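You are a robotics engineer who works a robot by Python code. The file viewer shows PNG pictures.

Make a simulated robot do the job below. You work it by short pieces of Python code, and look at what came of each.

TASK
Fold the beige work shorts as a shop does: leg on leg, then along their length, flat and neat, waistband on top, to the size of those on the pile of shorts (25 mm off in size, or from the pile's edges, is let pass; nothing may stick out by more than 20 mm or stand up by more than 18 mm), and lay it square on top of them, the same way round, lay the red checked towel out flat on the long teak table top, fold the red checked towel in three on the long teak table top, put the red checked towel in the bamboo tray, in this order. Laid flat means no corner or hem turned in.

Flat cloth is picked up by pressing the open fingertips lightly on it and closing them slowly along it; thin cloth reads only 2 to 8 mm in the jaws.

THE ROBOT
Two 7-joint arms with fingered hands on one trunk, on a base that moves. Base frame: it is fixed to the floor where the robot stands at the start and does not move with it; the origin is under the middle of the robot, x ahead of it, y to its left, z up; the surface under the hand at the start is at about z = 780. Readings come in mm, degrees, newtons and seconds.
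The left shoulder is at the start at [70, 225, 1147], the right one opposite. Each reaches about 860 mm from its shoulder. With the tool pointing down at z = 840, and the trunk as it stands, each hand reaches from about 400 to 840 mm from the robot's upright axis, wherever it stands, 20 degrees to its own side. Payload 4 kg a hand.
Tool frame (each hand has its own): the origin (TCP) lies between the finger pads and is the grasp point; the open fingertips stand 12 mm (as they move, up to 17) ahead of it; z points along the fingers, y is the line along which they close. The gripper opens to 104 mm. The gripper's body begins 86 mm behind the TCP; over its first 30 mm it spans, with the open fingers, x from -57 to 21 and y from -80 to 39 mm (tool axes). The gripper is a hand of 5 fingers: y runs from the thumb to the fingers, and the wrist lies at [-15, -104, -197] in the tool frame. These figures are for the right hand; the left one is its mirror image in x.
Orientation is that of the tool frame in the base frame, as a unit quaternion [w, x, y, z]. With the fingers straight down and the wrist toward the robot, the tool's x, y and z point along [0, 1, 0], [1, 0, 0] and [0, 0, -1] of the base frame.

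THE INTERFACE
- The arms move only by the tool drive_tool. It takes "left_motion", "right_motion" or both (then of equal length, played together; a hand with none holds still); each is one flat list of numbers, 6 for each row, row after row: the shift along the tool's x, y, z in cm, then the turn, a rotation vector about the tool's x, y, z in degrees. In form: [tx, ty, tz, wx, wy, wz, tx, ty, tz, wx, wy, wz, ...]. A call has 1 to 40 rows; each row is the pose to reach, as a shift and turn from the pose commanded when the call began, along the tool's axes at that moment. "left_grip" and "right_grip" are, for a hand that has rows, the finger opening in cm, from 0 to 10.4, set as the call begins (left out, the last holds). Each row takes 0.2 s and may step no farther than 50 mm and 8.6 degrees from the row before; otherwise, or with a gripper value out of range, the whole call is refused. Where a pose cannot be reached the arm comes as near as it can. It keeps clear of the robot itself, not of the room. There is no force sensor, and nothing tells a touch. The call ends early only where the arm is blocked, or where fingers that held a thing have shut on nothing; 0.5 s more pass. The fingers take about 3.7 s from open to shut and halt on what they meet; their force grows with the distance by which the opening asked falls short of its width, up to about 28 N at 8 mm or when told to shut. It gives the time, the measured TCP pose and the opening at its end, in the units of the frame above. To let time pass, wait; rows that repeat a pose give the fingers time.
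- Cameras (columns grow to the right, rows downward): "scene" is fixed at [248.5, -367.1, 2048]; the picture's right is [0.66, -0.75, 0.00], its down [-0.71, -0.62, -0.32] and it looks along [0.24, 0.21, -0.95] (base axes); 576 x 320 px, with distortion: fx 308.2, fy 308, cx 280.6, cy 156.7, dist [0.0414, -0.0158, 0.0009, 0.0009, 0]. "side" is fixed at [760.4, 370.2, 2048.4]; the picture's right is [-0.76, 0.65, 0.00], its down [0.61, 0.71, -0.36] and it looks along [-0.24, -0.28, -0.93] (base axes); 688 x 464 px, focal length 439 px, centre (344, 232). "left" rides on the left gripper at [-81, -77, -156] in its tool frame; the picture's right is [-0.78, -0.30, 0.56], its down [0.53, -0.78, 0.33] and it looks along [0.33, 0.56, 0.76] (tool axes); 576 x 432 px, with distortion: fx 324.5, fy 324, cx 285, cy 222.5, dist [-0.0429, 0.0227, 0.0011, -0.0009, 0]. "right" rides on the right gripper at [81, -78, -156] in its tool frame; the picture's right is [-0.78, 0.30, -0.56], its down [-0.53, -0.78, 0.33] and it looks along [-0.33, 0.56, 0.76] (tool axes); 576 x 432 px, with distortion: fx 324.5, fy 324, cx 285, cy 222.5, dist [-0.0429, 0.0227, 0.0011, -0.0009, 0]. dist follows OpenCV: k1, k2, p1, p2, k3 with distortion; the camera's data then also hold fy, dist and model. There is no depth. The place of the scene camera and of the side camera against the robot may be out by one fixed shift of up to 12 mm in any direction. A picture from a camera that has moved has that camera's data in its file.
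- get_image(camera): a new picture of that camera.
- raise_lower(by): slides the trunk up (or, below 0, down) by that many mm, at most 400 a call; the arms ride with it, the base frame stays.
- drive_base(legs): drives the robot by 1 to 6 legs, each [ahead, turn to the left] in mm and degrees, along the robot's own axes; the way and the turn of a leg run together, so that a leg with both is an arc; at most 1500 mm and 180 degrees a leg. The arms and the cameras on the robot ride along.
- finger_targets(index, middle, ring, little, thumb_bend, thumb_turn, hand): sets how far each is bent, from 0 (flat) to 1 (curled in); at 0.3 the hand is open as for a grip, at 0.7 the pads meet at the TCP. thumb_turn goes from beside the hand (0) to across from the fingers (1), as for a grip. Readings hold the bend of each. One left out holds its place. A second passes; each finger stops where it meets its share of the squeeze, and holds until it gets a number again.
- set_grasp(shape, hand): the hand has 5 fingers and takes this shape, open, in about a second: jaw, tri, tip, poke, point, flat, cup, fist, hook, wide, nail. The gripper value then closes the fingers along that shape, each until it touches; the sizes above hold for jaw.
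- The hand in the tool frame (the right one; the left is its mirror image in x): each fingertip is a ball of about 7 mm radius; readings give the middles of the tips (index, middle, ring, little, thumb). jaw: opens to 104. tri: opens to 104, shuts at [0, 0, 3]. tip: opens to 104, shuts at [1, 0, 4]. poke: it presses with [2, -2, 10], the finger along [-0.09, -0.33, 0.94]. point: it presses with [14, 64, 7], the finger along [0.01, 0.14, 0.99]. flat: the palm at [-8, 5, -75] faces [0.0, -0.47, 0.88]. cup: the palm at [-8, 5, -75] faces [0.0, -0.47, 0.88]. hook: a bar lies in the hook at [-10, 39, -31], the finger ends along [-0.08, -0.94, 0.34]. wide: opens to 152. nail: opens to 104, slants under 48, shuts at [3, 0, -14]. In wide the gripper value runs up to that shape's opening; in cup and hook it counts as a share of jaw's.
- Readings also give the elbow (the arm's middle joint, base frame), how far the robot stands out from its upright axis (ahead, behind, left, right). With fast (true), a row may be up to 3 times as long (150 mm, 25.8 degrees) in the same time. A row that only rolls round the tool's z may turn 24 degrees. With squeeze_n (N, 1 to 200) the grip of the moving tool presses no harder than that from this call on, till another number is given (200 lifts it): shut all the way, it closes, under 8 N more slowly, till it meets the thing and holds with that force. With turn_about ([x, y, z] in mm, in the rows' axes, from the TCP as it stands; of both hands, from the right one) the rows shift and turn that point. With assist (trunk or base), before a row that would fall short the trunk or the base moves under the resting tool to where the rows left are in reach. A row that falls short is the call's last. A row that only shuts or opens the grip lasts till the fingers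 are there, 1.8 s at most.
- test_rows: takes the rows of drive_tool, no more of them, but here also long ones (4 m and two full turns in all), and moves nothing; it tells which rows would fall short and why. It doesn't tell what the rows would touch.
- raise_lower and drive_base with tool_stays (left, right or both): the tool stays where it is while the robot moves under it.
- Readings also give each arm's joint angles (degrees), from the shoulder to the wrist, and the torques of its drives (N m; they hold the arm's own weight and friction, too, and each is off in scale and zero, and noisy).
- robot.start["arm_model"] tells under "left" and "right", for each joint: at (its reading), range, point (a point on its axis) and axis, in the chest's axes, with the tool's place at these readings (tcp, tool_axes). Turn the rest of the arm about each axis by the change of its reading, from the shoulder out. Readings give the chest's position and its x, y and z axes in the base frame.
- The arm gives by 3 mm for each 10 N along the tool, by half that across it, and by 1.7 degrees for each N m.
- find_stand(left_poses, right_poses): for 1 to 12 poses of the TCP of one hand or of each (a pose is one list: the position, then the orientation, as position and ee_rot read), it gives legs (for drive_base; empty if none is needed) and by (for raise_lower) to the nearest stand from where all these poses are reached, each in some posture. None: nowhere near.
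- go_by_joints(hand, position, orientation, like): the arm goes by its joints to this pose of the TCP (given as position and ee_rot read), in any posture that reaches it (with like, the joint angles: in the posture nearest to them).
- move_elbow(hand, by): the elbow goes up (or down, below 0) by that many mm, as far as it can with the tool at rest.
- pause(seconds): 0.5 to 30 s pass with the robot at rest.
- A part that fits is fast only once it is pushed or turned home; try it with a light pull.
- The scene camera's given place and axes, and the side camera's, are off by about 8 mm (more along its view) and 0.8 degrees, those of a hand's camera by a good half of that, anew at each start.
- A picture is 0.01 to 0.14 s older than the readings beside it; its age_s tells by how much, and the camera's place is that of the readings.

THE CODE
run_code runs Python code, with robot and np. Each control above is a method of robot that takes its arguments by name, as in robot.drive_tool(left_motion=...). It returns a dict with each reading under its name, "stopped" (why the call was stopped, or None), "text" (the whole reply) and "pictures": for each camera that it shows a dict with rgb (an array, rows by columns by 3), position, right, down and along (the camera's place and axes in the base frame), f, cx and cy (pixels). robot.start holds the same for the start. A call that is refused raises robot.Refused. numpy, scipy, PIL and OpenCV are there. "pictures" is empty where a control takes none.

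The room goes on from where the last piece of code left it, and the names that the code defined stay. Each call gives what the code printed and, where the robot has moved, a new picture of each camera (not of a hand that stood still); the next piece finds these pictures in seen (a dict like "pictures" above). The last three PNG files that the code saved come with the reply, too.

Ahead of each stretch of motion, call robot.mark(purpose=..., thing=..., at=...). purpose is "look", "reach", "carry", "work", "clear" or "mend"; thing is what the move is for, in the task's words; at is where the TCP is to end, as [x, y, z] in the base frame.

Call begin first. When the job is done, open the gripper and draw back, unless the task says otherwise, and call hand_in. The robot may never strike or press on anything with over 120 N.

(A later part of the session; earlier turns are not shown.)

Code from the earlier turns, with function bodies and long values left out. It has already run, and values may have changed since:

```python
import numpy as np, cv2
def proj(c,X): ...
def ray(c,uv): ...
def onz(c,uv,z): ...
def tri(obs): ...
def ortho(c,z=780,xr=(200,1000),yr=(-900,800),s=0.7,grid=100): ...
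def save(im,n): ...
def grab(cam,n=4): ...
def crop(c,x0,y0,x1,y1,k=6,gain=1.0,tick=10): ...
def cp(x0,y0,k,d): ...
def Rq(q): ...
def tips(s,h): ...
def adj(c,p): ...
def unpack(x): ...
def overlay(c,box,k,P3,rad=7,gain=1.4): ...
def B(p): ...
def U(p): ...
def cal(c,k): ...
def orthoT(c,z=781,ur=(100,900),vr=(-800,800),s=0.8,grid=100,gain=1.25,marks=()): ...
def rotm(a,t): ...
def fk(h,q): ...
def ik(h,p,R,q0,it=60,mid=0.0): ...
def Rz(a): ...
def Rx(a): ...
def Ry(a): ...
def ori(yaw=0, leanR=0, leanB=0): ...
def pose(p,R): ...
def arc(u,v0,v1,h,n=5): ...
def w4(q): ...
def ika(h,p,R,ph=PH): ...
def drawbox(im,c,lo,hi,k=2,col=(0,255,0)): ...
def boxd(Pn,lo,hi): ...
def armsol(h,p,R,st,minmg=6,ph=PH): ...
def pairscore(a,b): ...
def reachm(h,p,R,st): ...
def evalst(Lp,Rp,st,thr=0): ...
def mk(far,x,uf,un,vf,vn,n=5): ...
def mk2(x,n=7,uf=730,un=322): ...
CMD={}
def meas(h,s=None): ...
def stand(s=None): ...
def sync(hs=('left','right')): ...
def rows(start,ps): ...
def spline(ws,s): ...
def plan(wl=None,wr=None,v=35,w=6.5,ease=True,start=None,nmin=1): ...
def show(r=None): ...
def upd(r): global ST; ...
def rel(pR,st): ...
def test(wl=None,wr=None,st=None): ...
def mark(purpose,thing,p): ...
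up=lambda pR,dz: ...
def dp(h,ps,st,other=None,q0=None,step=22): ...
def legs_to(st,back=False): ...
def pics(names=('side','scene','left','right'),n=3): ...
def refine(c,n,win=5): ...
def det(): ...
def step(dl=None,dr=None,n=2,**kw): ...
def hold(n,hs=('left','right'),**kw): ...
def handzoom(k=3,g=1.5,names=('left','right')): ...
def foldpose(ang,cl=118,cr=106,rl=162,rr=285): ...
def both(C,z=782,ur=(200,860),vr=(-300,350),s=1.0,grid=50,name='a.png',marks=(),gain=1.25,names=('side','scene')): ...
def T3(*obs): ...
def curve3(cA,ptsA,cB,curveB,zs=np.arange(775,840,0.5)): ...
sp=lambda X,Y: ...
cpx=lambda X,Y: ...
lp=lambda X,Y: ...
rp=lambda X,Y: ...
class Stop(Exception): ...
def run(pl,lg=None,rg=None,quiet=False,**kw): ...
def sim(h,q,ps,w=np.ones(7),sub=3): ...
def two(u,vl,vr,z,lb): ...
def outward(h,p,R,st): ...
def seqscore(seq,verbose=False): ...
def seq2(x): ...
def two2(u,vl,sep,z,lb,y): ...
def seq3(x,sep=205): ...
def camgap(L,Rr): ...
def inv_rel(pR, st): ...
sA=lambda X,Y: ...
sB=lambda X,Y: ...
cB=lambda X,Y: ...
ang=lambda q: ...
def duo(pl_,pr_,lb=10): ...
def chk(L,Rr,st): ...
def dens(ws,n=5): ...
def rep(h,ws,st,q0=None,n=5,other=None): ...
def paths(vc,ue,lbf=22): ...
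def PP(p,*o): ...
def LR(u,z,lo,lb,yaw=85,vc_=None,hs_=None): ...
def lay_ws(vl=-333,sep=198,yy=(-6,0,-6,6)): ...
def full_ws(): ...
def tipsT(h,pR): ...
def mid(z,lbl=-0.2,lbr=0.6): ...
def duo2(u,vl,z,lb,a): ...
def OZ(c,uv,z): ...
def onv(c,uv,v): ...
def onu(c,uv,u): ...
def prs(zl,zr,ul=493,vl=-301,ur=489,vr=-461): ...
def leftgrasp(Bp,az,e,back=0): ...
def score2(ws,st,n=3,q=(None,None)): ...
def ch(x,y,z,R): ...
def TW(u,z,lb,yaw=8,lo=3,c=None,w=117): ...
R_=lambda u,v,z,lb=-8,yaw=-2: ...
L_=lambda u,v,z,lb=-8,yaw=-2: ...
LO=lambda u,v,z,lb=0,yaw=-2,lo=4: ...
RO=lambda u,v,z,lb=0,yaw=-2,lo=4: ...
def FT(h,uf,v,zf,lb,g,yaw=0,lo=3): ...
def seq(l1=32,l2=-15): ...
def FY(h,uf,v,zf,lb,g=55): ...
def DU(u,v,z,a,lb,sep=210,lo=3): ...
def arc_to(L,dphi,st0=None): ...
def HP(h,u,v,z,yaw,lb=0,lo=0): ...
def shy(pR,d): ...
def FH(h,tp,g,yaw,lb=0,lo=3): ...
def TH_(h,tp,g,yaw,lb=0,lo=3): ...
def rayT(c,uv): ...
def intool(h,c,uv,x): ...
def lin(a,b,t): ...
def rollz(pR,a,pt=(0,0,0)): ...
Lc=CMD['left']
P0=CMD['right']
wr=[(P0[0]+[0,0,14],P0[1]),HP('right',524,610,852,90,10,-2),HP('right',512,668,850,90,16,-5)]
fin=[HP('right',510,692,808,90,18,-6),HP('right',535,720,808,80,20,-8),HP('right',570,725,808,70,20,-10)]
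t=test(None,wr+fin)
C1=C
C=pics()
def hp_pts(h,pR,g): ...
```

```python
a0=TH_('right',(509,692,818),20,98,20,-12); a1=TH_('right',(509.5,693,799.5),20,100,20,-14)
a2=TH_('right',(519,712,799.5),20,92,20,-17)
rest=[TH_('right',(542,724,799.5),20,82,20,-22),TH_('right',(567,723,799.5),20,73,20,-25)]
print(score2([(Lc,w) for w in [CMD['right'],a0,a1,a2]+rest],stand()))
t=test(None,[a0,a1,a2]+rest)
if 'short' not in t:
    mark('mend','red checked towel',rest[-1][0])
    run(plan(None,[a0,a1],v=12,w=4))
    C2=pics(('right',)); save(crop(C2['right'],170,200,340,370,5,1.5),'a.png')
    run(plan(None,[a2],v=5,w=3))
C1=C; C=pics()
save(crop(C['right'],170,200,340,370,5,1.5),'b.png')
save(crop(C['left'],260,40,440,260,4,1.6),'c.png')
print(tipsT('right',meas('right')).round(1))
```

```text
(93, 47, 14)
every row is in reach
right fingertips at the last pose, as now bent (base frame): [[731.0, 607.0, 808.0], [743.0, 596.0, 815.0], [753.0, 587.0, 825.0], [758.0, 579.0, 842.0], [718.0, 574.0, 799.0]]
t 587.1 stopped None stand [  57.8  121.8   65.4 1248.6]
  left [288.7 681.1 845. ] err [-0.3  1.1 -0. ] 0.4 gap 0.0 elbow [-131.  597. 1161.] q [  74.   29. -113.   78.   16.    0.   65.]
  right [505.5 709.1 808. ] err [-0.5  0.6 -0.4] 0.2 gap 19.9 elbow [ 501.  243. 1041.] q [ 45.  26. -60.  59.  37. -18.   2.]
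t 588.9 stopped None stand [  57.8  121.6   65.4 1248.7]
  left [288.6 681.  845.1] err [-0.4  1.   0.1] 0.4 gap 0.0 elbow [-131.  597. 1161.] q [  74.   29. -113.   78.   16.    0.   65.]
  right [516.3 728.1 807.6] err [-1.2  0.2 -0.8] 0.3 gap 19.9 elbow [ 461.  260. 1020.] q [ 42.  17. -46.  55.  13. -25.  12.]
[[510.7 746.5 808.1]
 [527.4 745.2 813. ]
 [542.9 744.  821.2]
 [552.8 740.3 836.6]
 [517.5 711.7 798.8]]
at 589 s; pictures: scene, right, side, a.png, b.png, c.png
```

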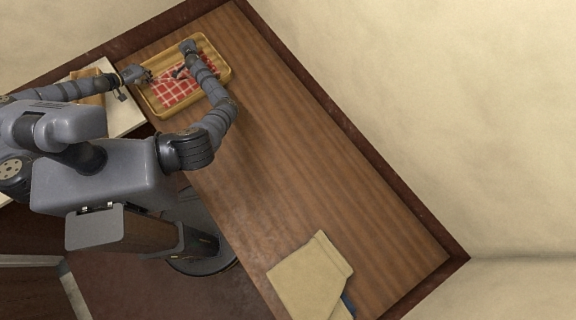

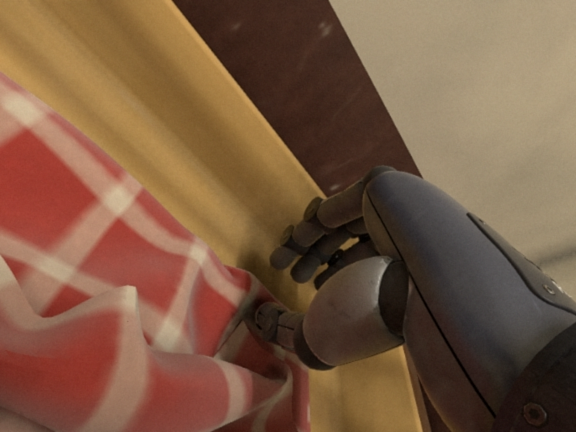

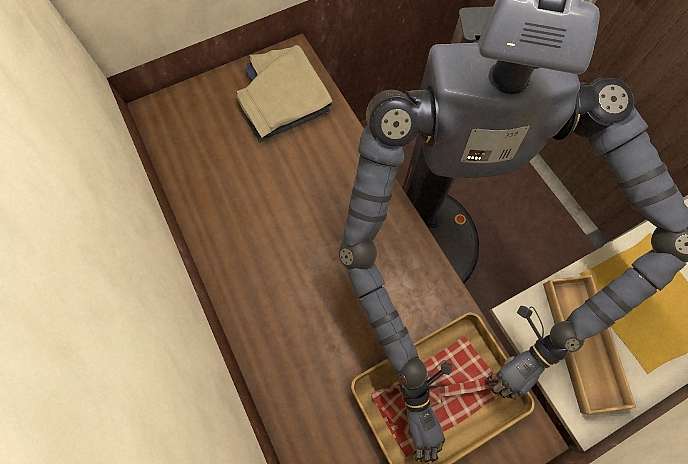

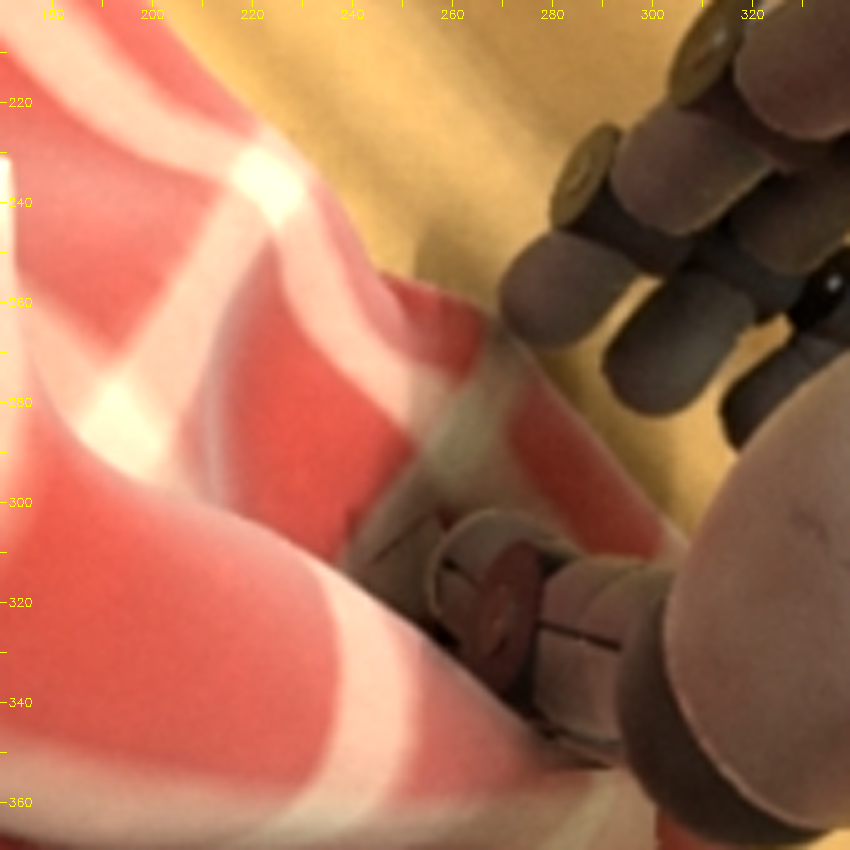

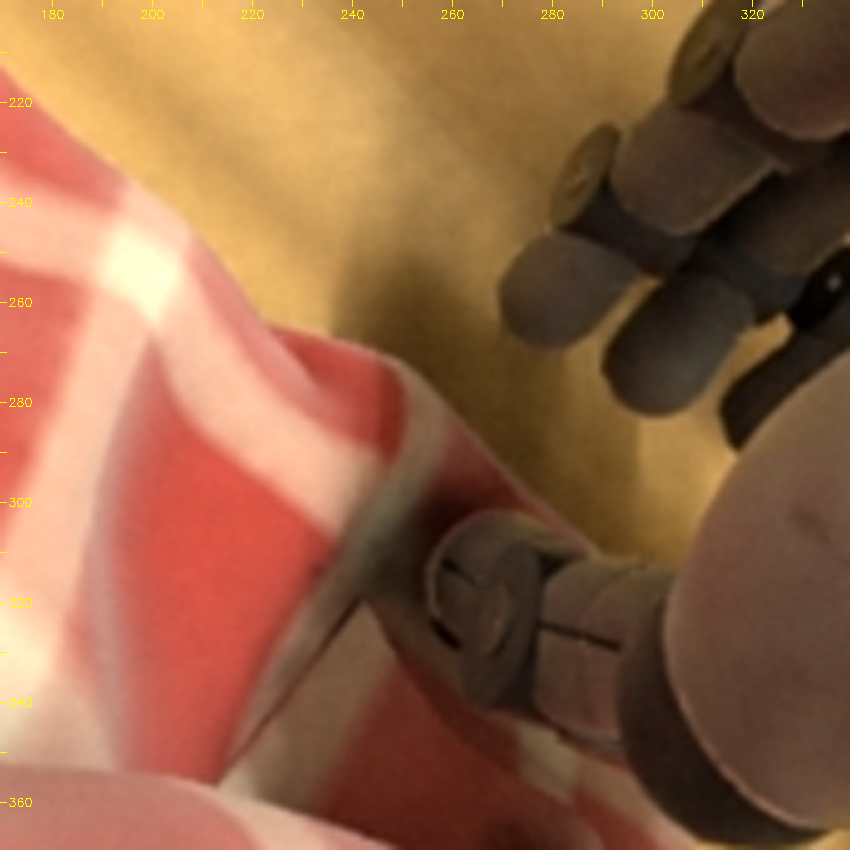

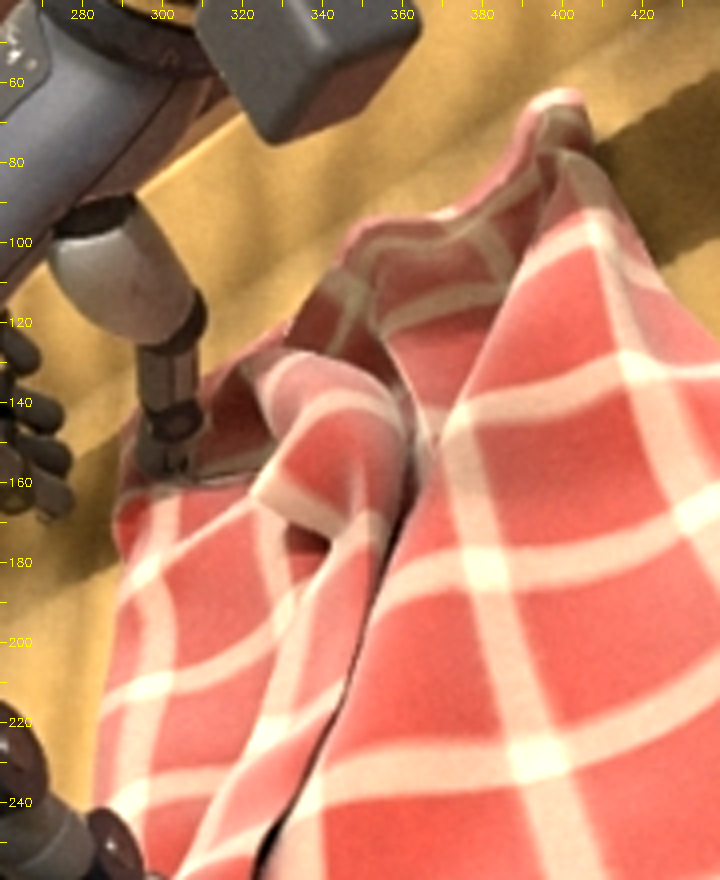

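```python
b0=TH_('right',(514,703,807),20,96,20,-16); b1=TH_('right',(509.5,692,804),20,98,20,-15); b2=TH_('right',(509.5,692,795.5),20,98,20,-15)
a2=TH_('right',(519,710,795.5),20,92,20,-17)
run(plan(None,[b0,b1],v=8,w=3),quiet=True)
run(plan(None,[b2],v=3.5,w=3))
print(tipsT('right',meas('right')).round(1)[4])
C2=pics(('right',)); save(crop(C2['right'],170,200,340,370,5,1.5),'a.png')
run(plan(None,[a2],v=5,w=3))
C1=C; C=pics()
save(crop(C['right'],170,200,340,370,5,1.5),'b.png')
save(crop(C['left'],260,40,440,260,4,1.6),'c.png')
print(tipsT('right',meas('right')).round(1)[4])
```

```text
t 591.5 stopped None stand [  57.5  121.2   65.4 1248.7]
  left [288.4 680.7 845.4] err [-0.6  0.7  0.4] 0.2 gap 0.0 elbow [-131.  597. 1161.] q [  74.   29. -113.   78.   16.    0.   65.]
  right [506.1 708.3 805.5] err [-0.4  0.7  1.1] 0.4 gap 20.4 elbow [ 489.  239. 1028.] q [ 42.  24. -54.  60.  28. -21.   5.]
[508.9 693.9 797.5]
t 593.1 stopped None stand [  57.5  121.2   65.4 1248.6]
  left [288.4 680.6 845.4] err [-0.6  0.6  0.4] 0.2 gap 0.0 elbow [-131.  597. 1160.] q [  74.   29. -113.   78.   16.    0.   65.]
  right [516.3 726.9 806.1] err [-1.2  1.   1.7] 0.1 gap 19.7 elbow [ 459.  258. 1017.] q [ 41.  17. -45.  55.  13. -24.  12.]
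[518.4 711.3 797.7]
at 593 s; pictures: scene, side, a.png, b.png, c.png
```

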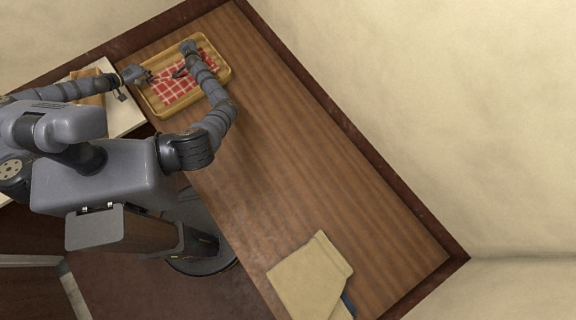

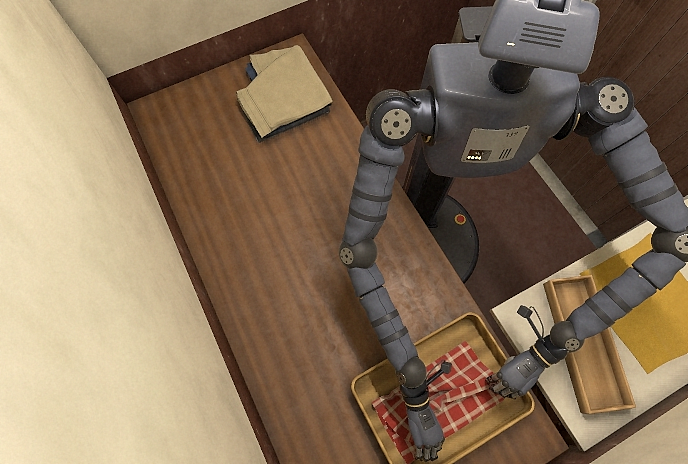

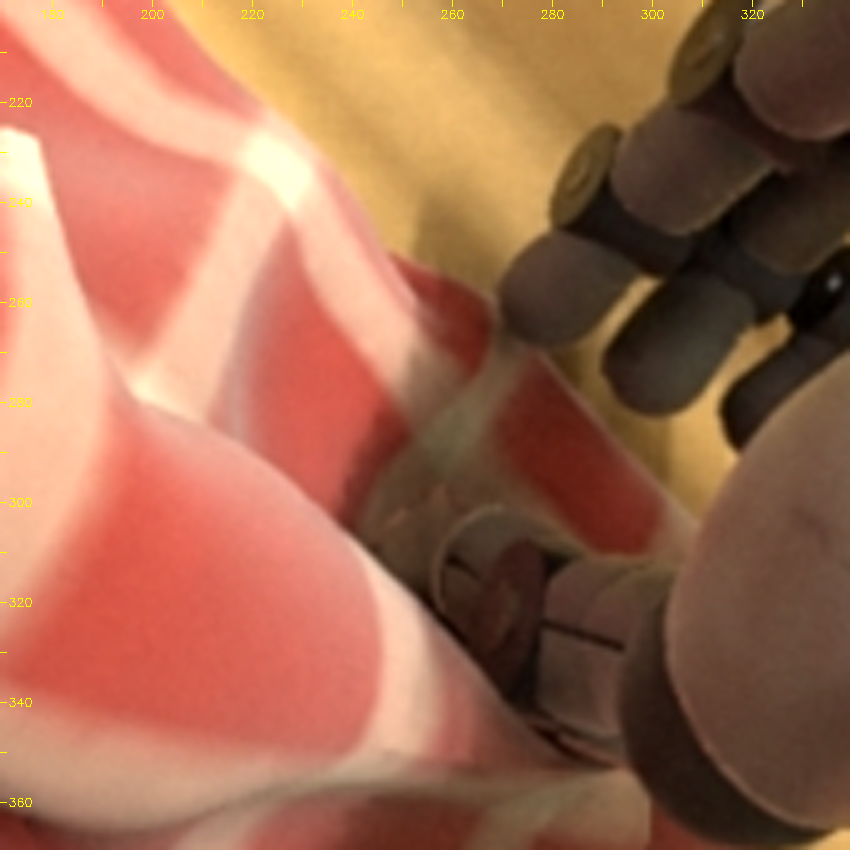

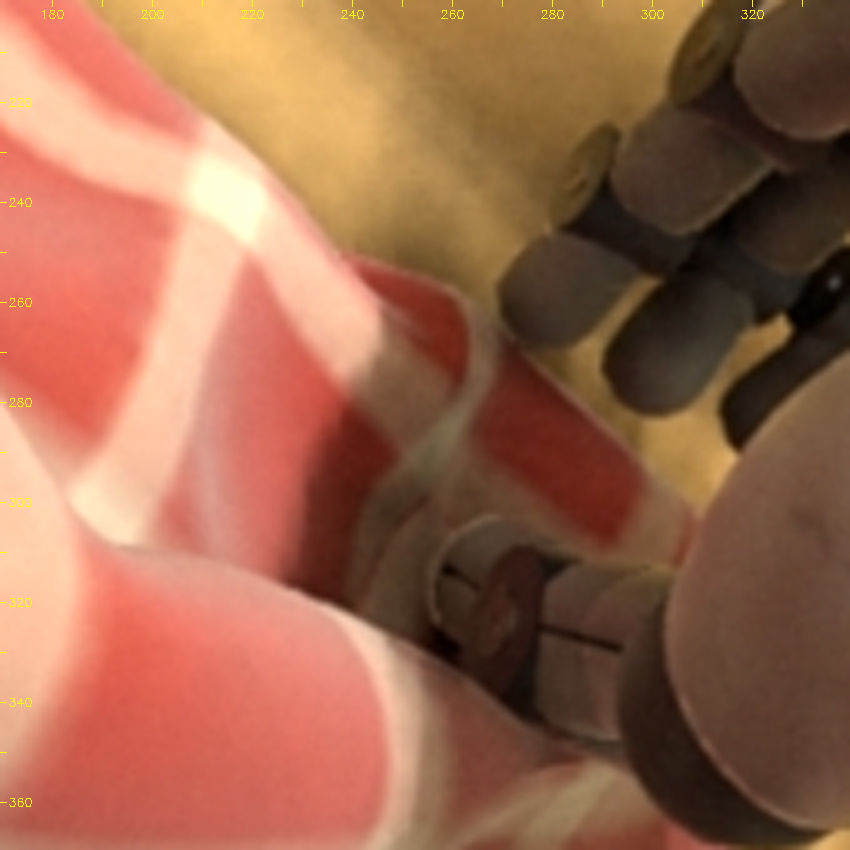

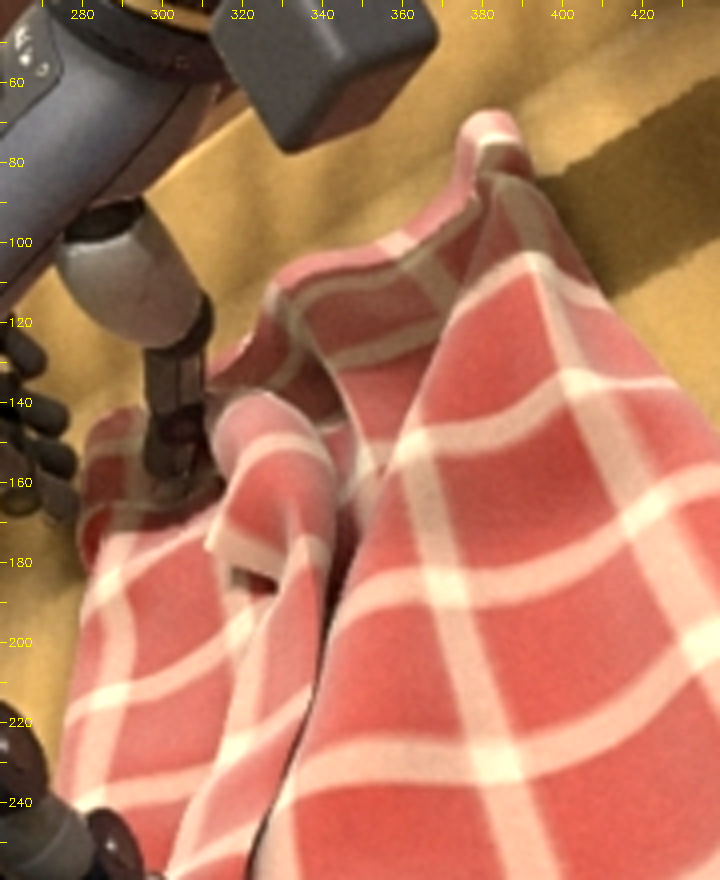

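```python
P0=CMD['right']
wr=[(P0[0]+[-1,-3,16],P0[1]),HP('right',512,688,840,112,6,-3)]
print(score2([(Lc,w) for w in [P0]+wr],stand()))
t=test(None,wr)
if 'short' not in t:
    mark('mend','red checked towel',wr[-1][0])
    run(plan(None,wr,v=14,w=6),rg=32)
C1=C; C=pics()
both(C,z=795,ur=(180,680),vr=(420,820),s=1.5,name='a.png')
save(crop(C['right'],120,190,360,430,4,1.4),'b.png')
save(crop(C['left'],260,40,440,260,4,1.6),'c.png')
```

```text
(93, 65, 34)
every row is in reach
right fingertips at the last pose, as now bent (base frame): [[648.0, 570.0, 837.0], [665.0, 571.0, 838.0], [681.0, 574.0, 843.0], [695.0, 577.0, 856.0], [659.0, 535.0, 835.0]]
t 595.2 stopped None stand [  57.9  121.6   65.4 1249.6]
  left [288.7 680.9 845.1] err [-0.3  0.9  0.1] 0.4 gap 0.0 elbow [-131.  597. 1161.] q [  74.   29. -113.   78.   16.    0.   65.]
  right [511.9 688.6 839.6] err [-0.1  0.6 -0.4] 0.3 gap 31.7 elbow [ 513.  275. 1088.] q [ 56.  25. -60.  49.  83. -43. -42.]
at 595 s; pictures: scene, right, side, a.png, b.png, c.png
```

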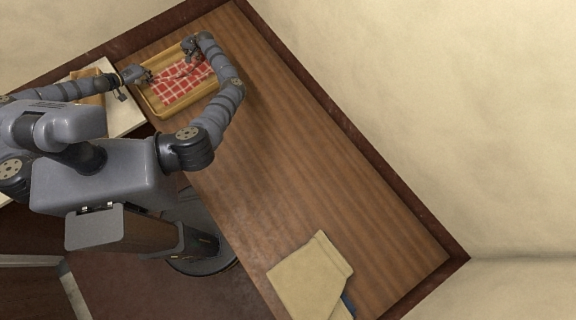

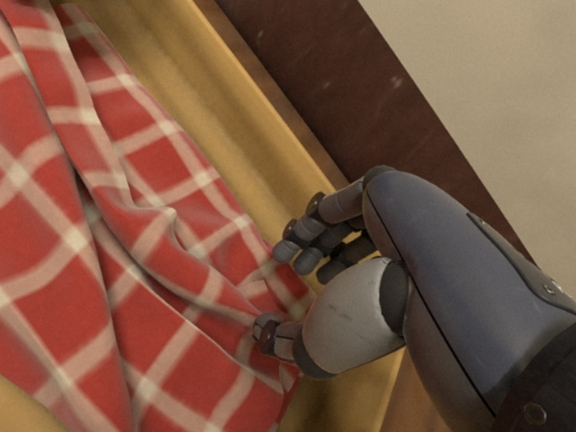

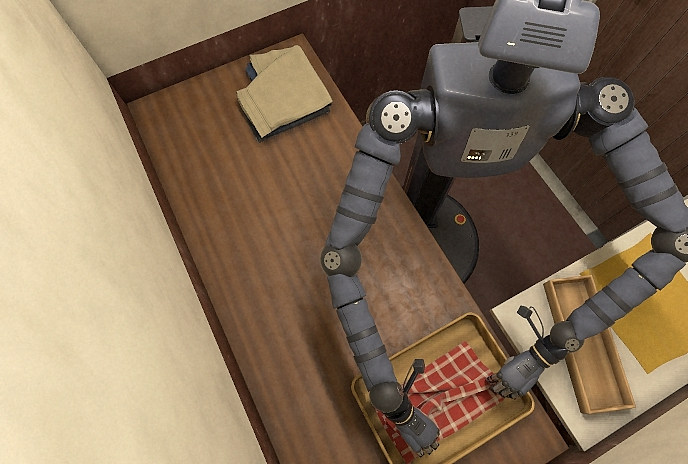

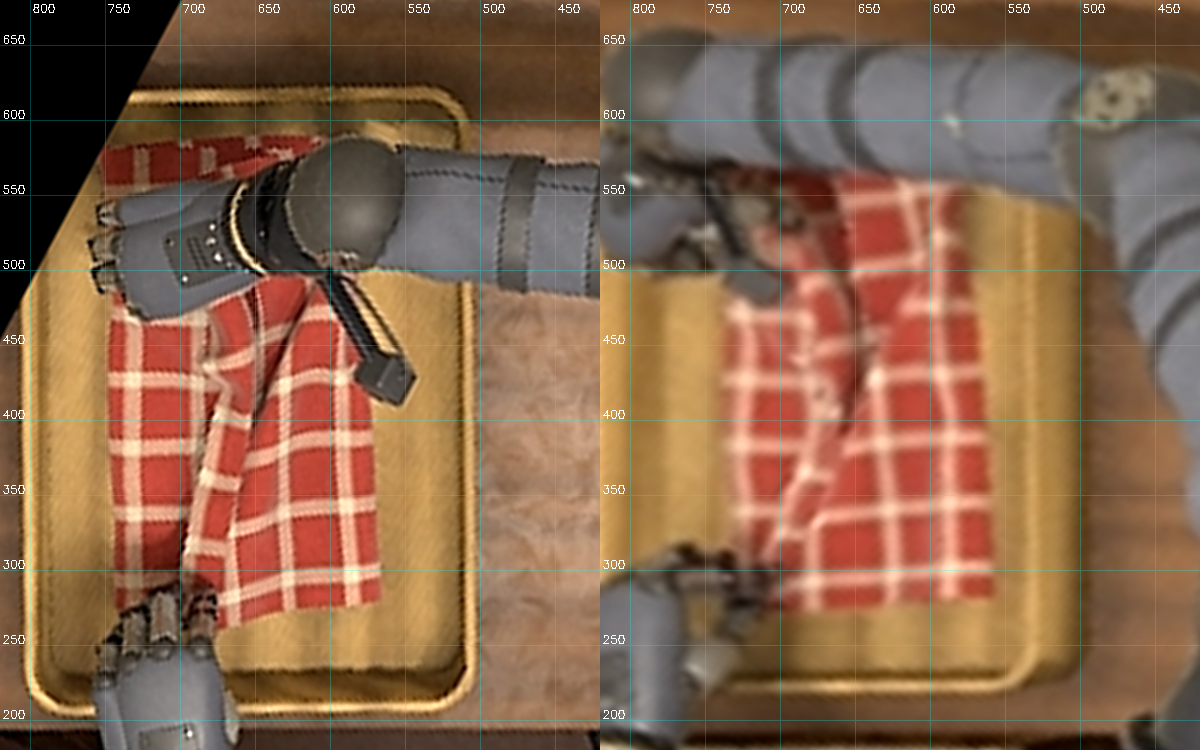

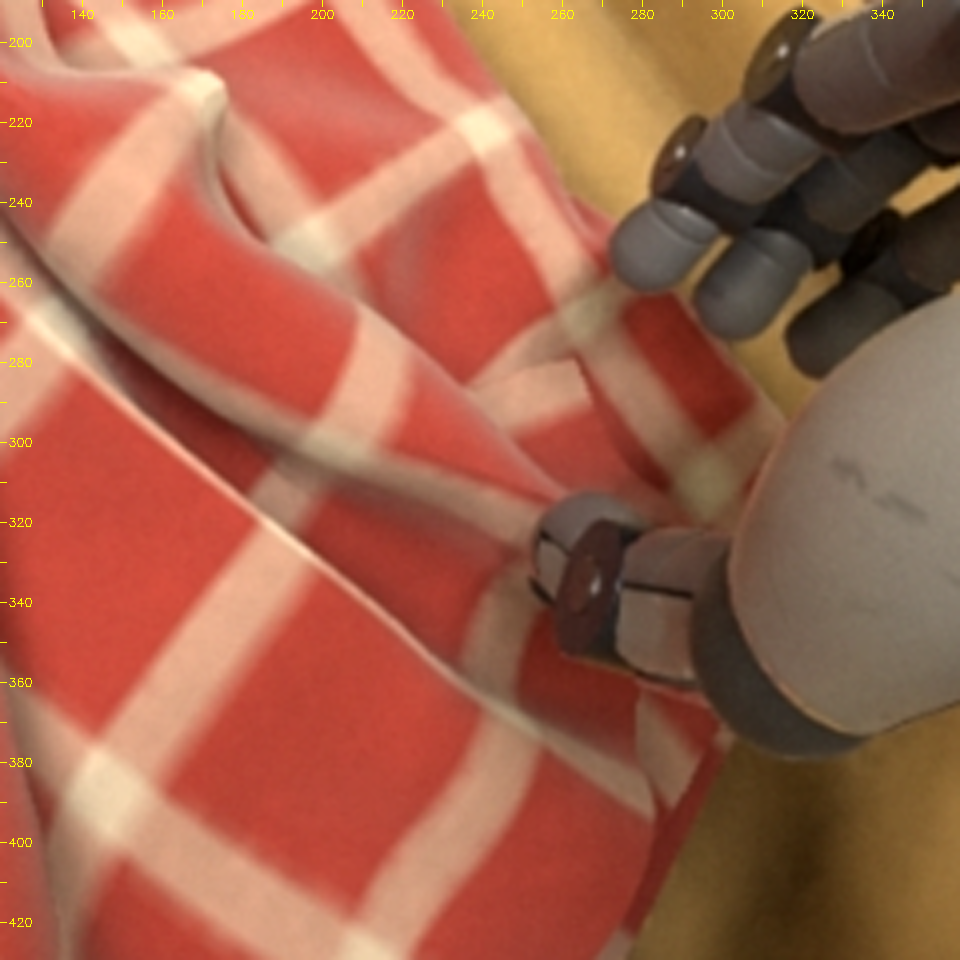

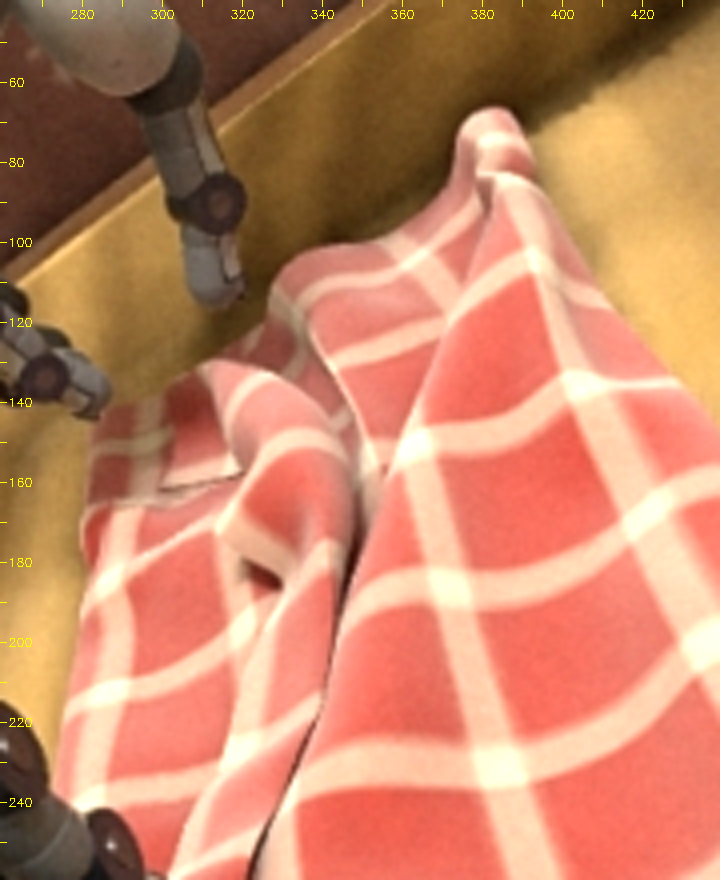

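```python
for nm,a,b in [('corner',(264,280),(299,161)),('ridge2',(213,270),(324,152)),('x2',(205,303),(343,152)),('x1',(257,320),(325,134)),('kink',(171,212),(314,170)),('in1',(267,270),(289,165)),('t1',(246,367),(334,116))]:
    print(nm,end=' '); T3((C['right'],a),(C['left'],b))
for uv in [(264,280),(248,300),(257,320),(235,288),(213,270),(205,303),(235,312)]: print(uv,[OZ(C['right'],uv,z).round(0) for z in (795,803,810)])
```

```text
corner [512.5 716.1 790.1] [0.1, 0.1]
ridge2 [480.1 676.8 801.8] [3.6, 3.6]
x2 [494.6 666.2 782.2] [5.7, 5.7]
x1 [523.7 677.8 799.4] [5.5, 5.5]
kink [436.8 678.3 811.6] [0.6, 0.6]
in1 [508.6 725.6 793. ] [2.7, 2.7]
t1 [536.5 655.3 803.8] [0.1, 0.1]
(264, 280) [array([511., 713., 795.]), array([509., 707., 803.]), array([507., 701., 810.])]
(248, 300) [array([512., 691., 795.]), array([510., 686., 803.]), array([508., 682., 810.])]
(257, 320) [array([526., 687., 795.]), array([524., 682., 803.]), array([521., 678., 810.])]
(235, 288) [array([500., 689., 795.]), array([498., 684., 803.]), array([497., 680., 810.])]
(213, 270) [array([481., 685., 795.]), array([480., 680., 803.]), array([479., 676., 810.])]
(205, 303) [array([493., 666., 795.]), array([492., 662., 803.]), array([491., 658., 810.])]
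(235, 312) [array([511., 678., 795.]), array([509., 673., 803.]), array([507., 669., 810.])]
at 595 s; pictures: none, as the robot has not moved
```

```python
g0=TH_('right',(517,665,801),19,106,2,0); gp=(g0[0]+[0,1,16],g0[1])
g1=TH_('right',(515.5,670.5,801),0,106,2,0)
print(g0[0],g1[0],score2([(Lc,w) for w in [CMD['right'],gp,g0]],stand()))
t=test(None,[gp,g0,g1])
if 'short' not in t:
    mark('mend','red checked towel',g0[0])
    run(plan(None,[gp,g0],v=10,w=3),rg=19,quiet=True)
    C2=pics(('right',)); save(crop(C2['right'],170,200,340,370,5,1.5),'a.png')
    ps=[(lin(g0[0],g1[0],k/4),g0[1]) for k in range(1,5)]
    run({'right':ps+[ps[-1]]*2},rg=0,quiet=True)
    run(plan(None,[HP('right',517,679,818,105,3,0),HP('right',528,680,838,101,7,-3)],v=9,w=3))
C1=C; C=pics()
save(crop(C['right'],120,190,360,430,4,1.4),'b.png')
save(crop(C['left'],260,40,440,260,4,1.6),'c.png')
```

```text
[512.2 681.7 804.6] [513.3 678.1 804.3] (93, 84, 23)
every row is in reach
right fingertips at the last pose, as now bent (base frame): [[648.0, 564.0, 801.0], [665.0, 566.0, 801.0], [682.0, 568.0, 804.0], [697.0, 570.0, 817.0], [656.0, 519.0, 800.0]]
t 600.2 stopped None stand [  57.8  121.7   65.4 1249.3]
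  left [288.6 681.  845.1] err [-0.4  1.   0.1] 0.4 gap 0.0 elbow [-131.  597. 1161.] q [  74.   29. -113.   78.   16.    0.   65.]
  right [527.5 680.8 838.2] err [-0.5  0.8  0.2] 0.1 gap 0.0 elbow [ 530.  254. 1087.] q [ 55.  30. -64.  57.  72. -36. -20.]
at 600 s; pictures: scene, right, side, a.png, b.png, c.png
```

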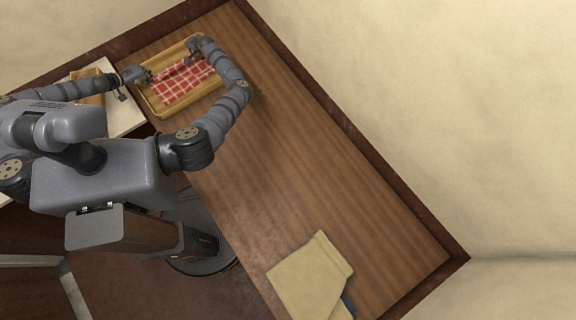

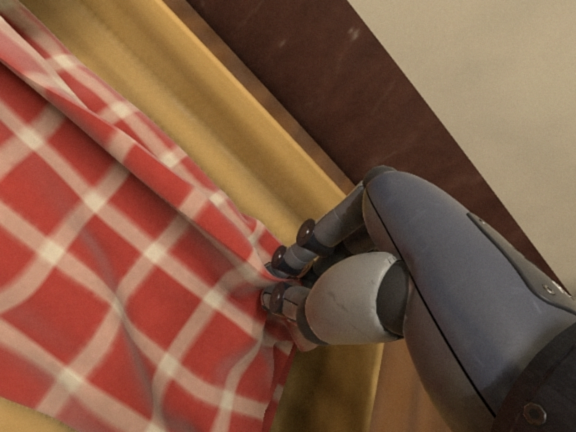

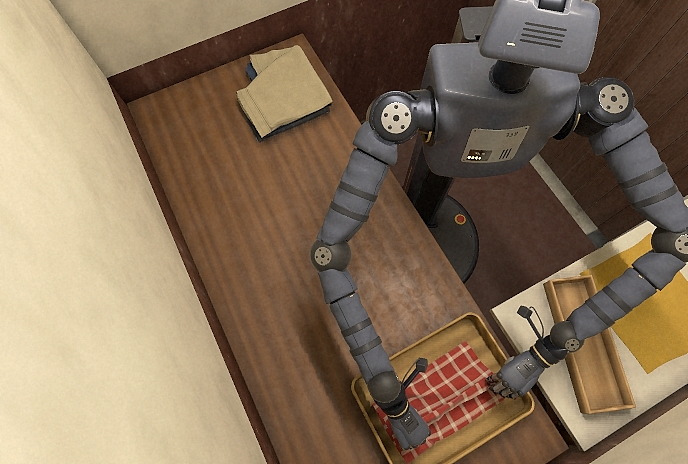

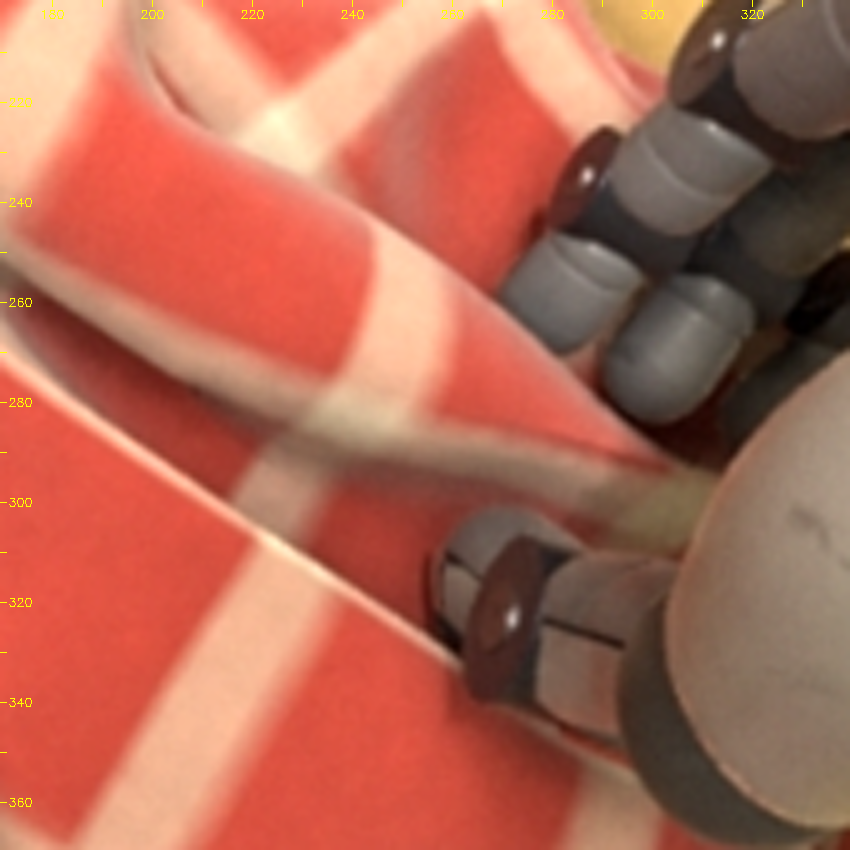

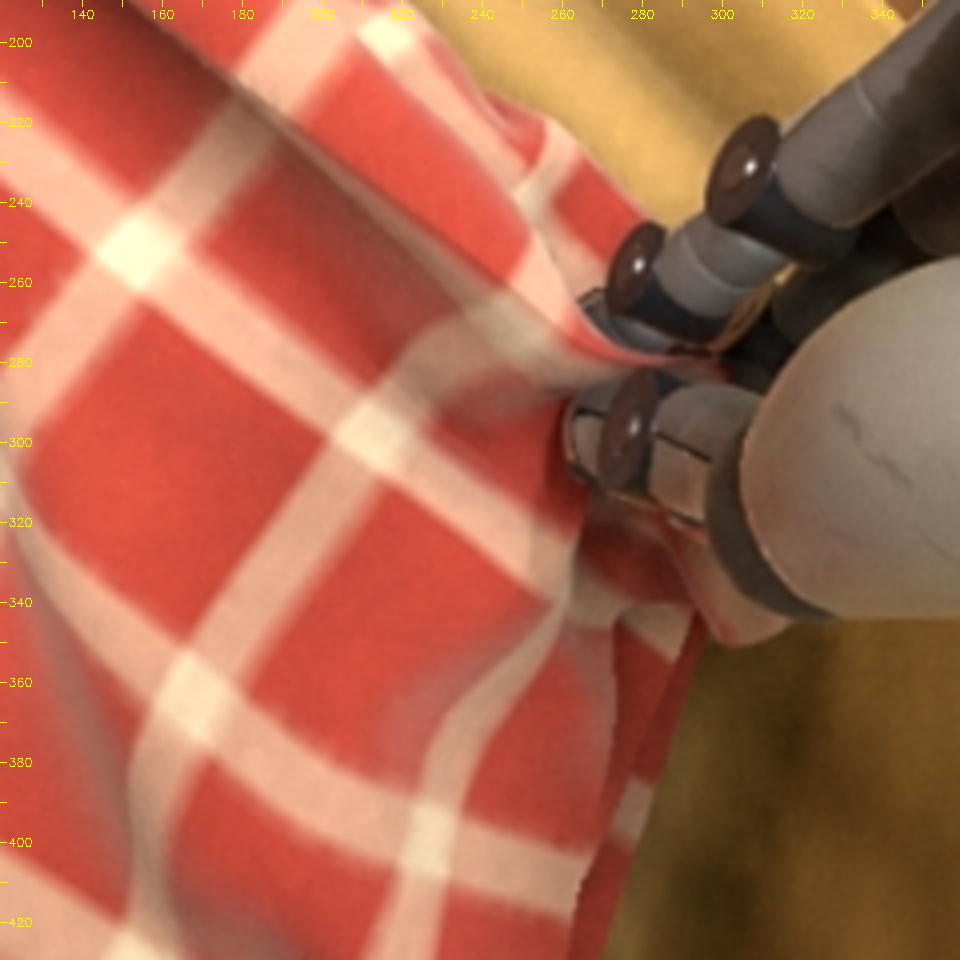

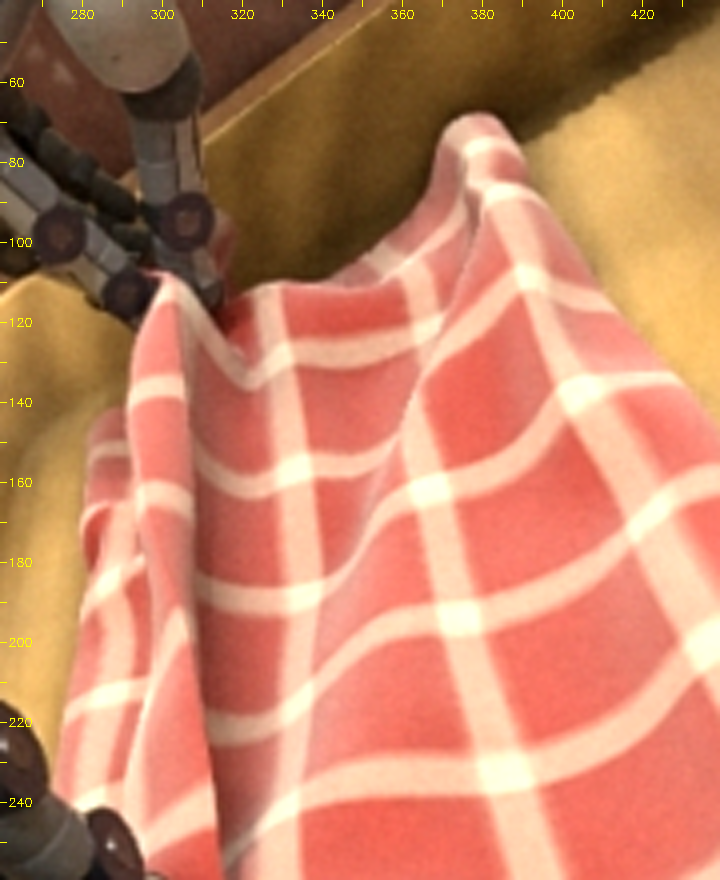

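```python
wl=[HP('left',288,688,842,6,21,0),HP('left',287,694,838,3,21,0)]
wr=[HP('right',538,692,842,92,24,-8),HP('right',545,704,838,85,42,-10)]
print(score2([(CMD['left'],CMD['right'])]+list(zip(wl,wr)),stand()))
t=test(wl,wr)
if 'short' not in t:
    mark('mend','red checked towel',wr[-1][0])
    run(plan(wl,wr,v=10,w=5))
C1=C; C=pics()
both(C,z=795,ur=(180,680),vr=(420,820),s=1.5,name='a.png')
save(crop(C['right'],0,60,360,400,3,1.3),'b.png')
save(crop(C['left'],240,40,520,380,3,1.6),'c.png')
```

```text
(89, 48, 51)
every row is in reach
left fingertips at the last pose, as now bent (base frame): [[443.0, 602.0, 835.0], [446.0, 621.0, 835.0], [444.0, 637.0, 838.0], [444.0, 652.0, 850.0], [436.0, 612.0, 834.0]]
right fingertips at the last pose, as now bent (base frame): [[689.0, 571.0, 837.0], [705.0, 556.0, 837.0], [717.0, 548.0, 841.0], [727.0, 537.0, 853.0], [691.0, 558.0, 831.0]]
t 602.9 stopped None stand [  57.9  121.6   65.4 1249.3]
  left [288.7 693.8 839.1] err [ 1.7 -0.2  1.1] 0.5 gap 0.0 elbow [-111.  599. 1168.] q [  76.   26. -118.   69.   15.   14.   66.]
  right [543.2 704.2 836.8] err [-1.8  0.2 -1.2] 0.2 gap 0.0 elbow [434. 200. 971.] q [ 26.  16. -24.  62.   7.  -3.  10.]
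at 603 s; pictures: scene, right, left, side, a.png, b.png, c.png
```

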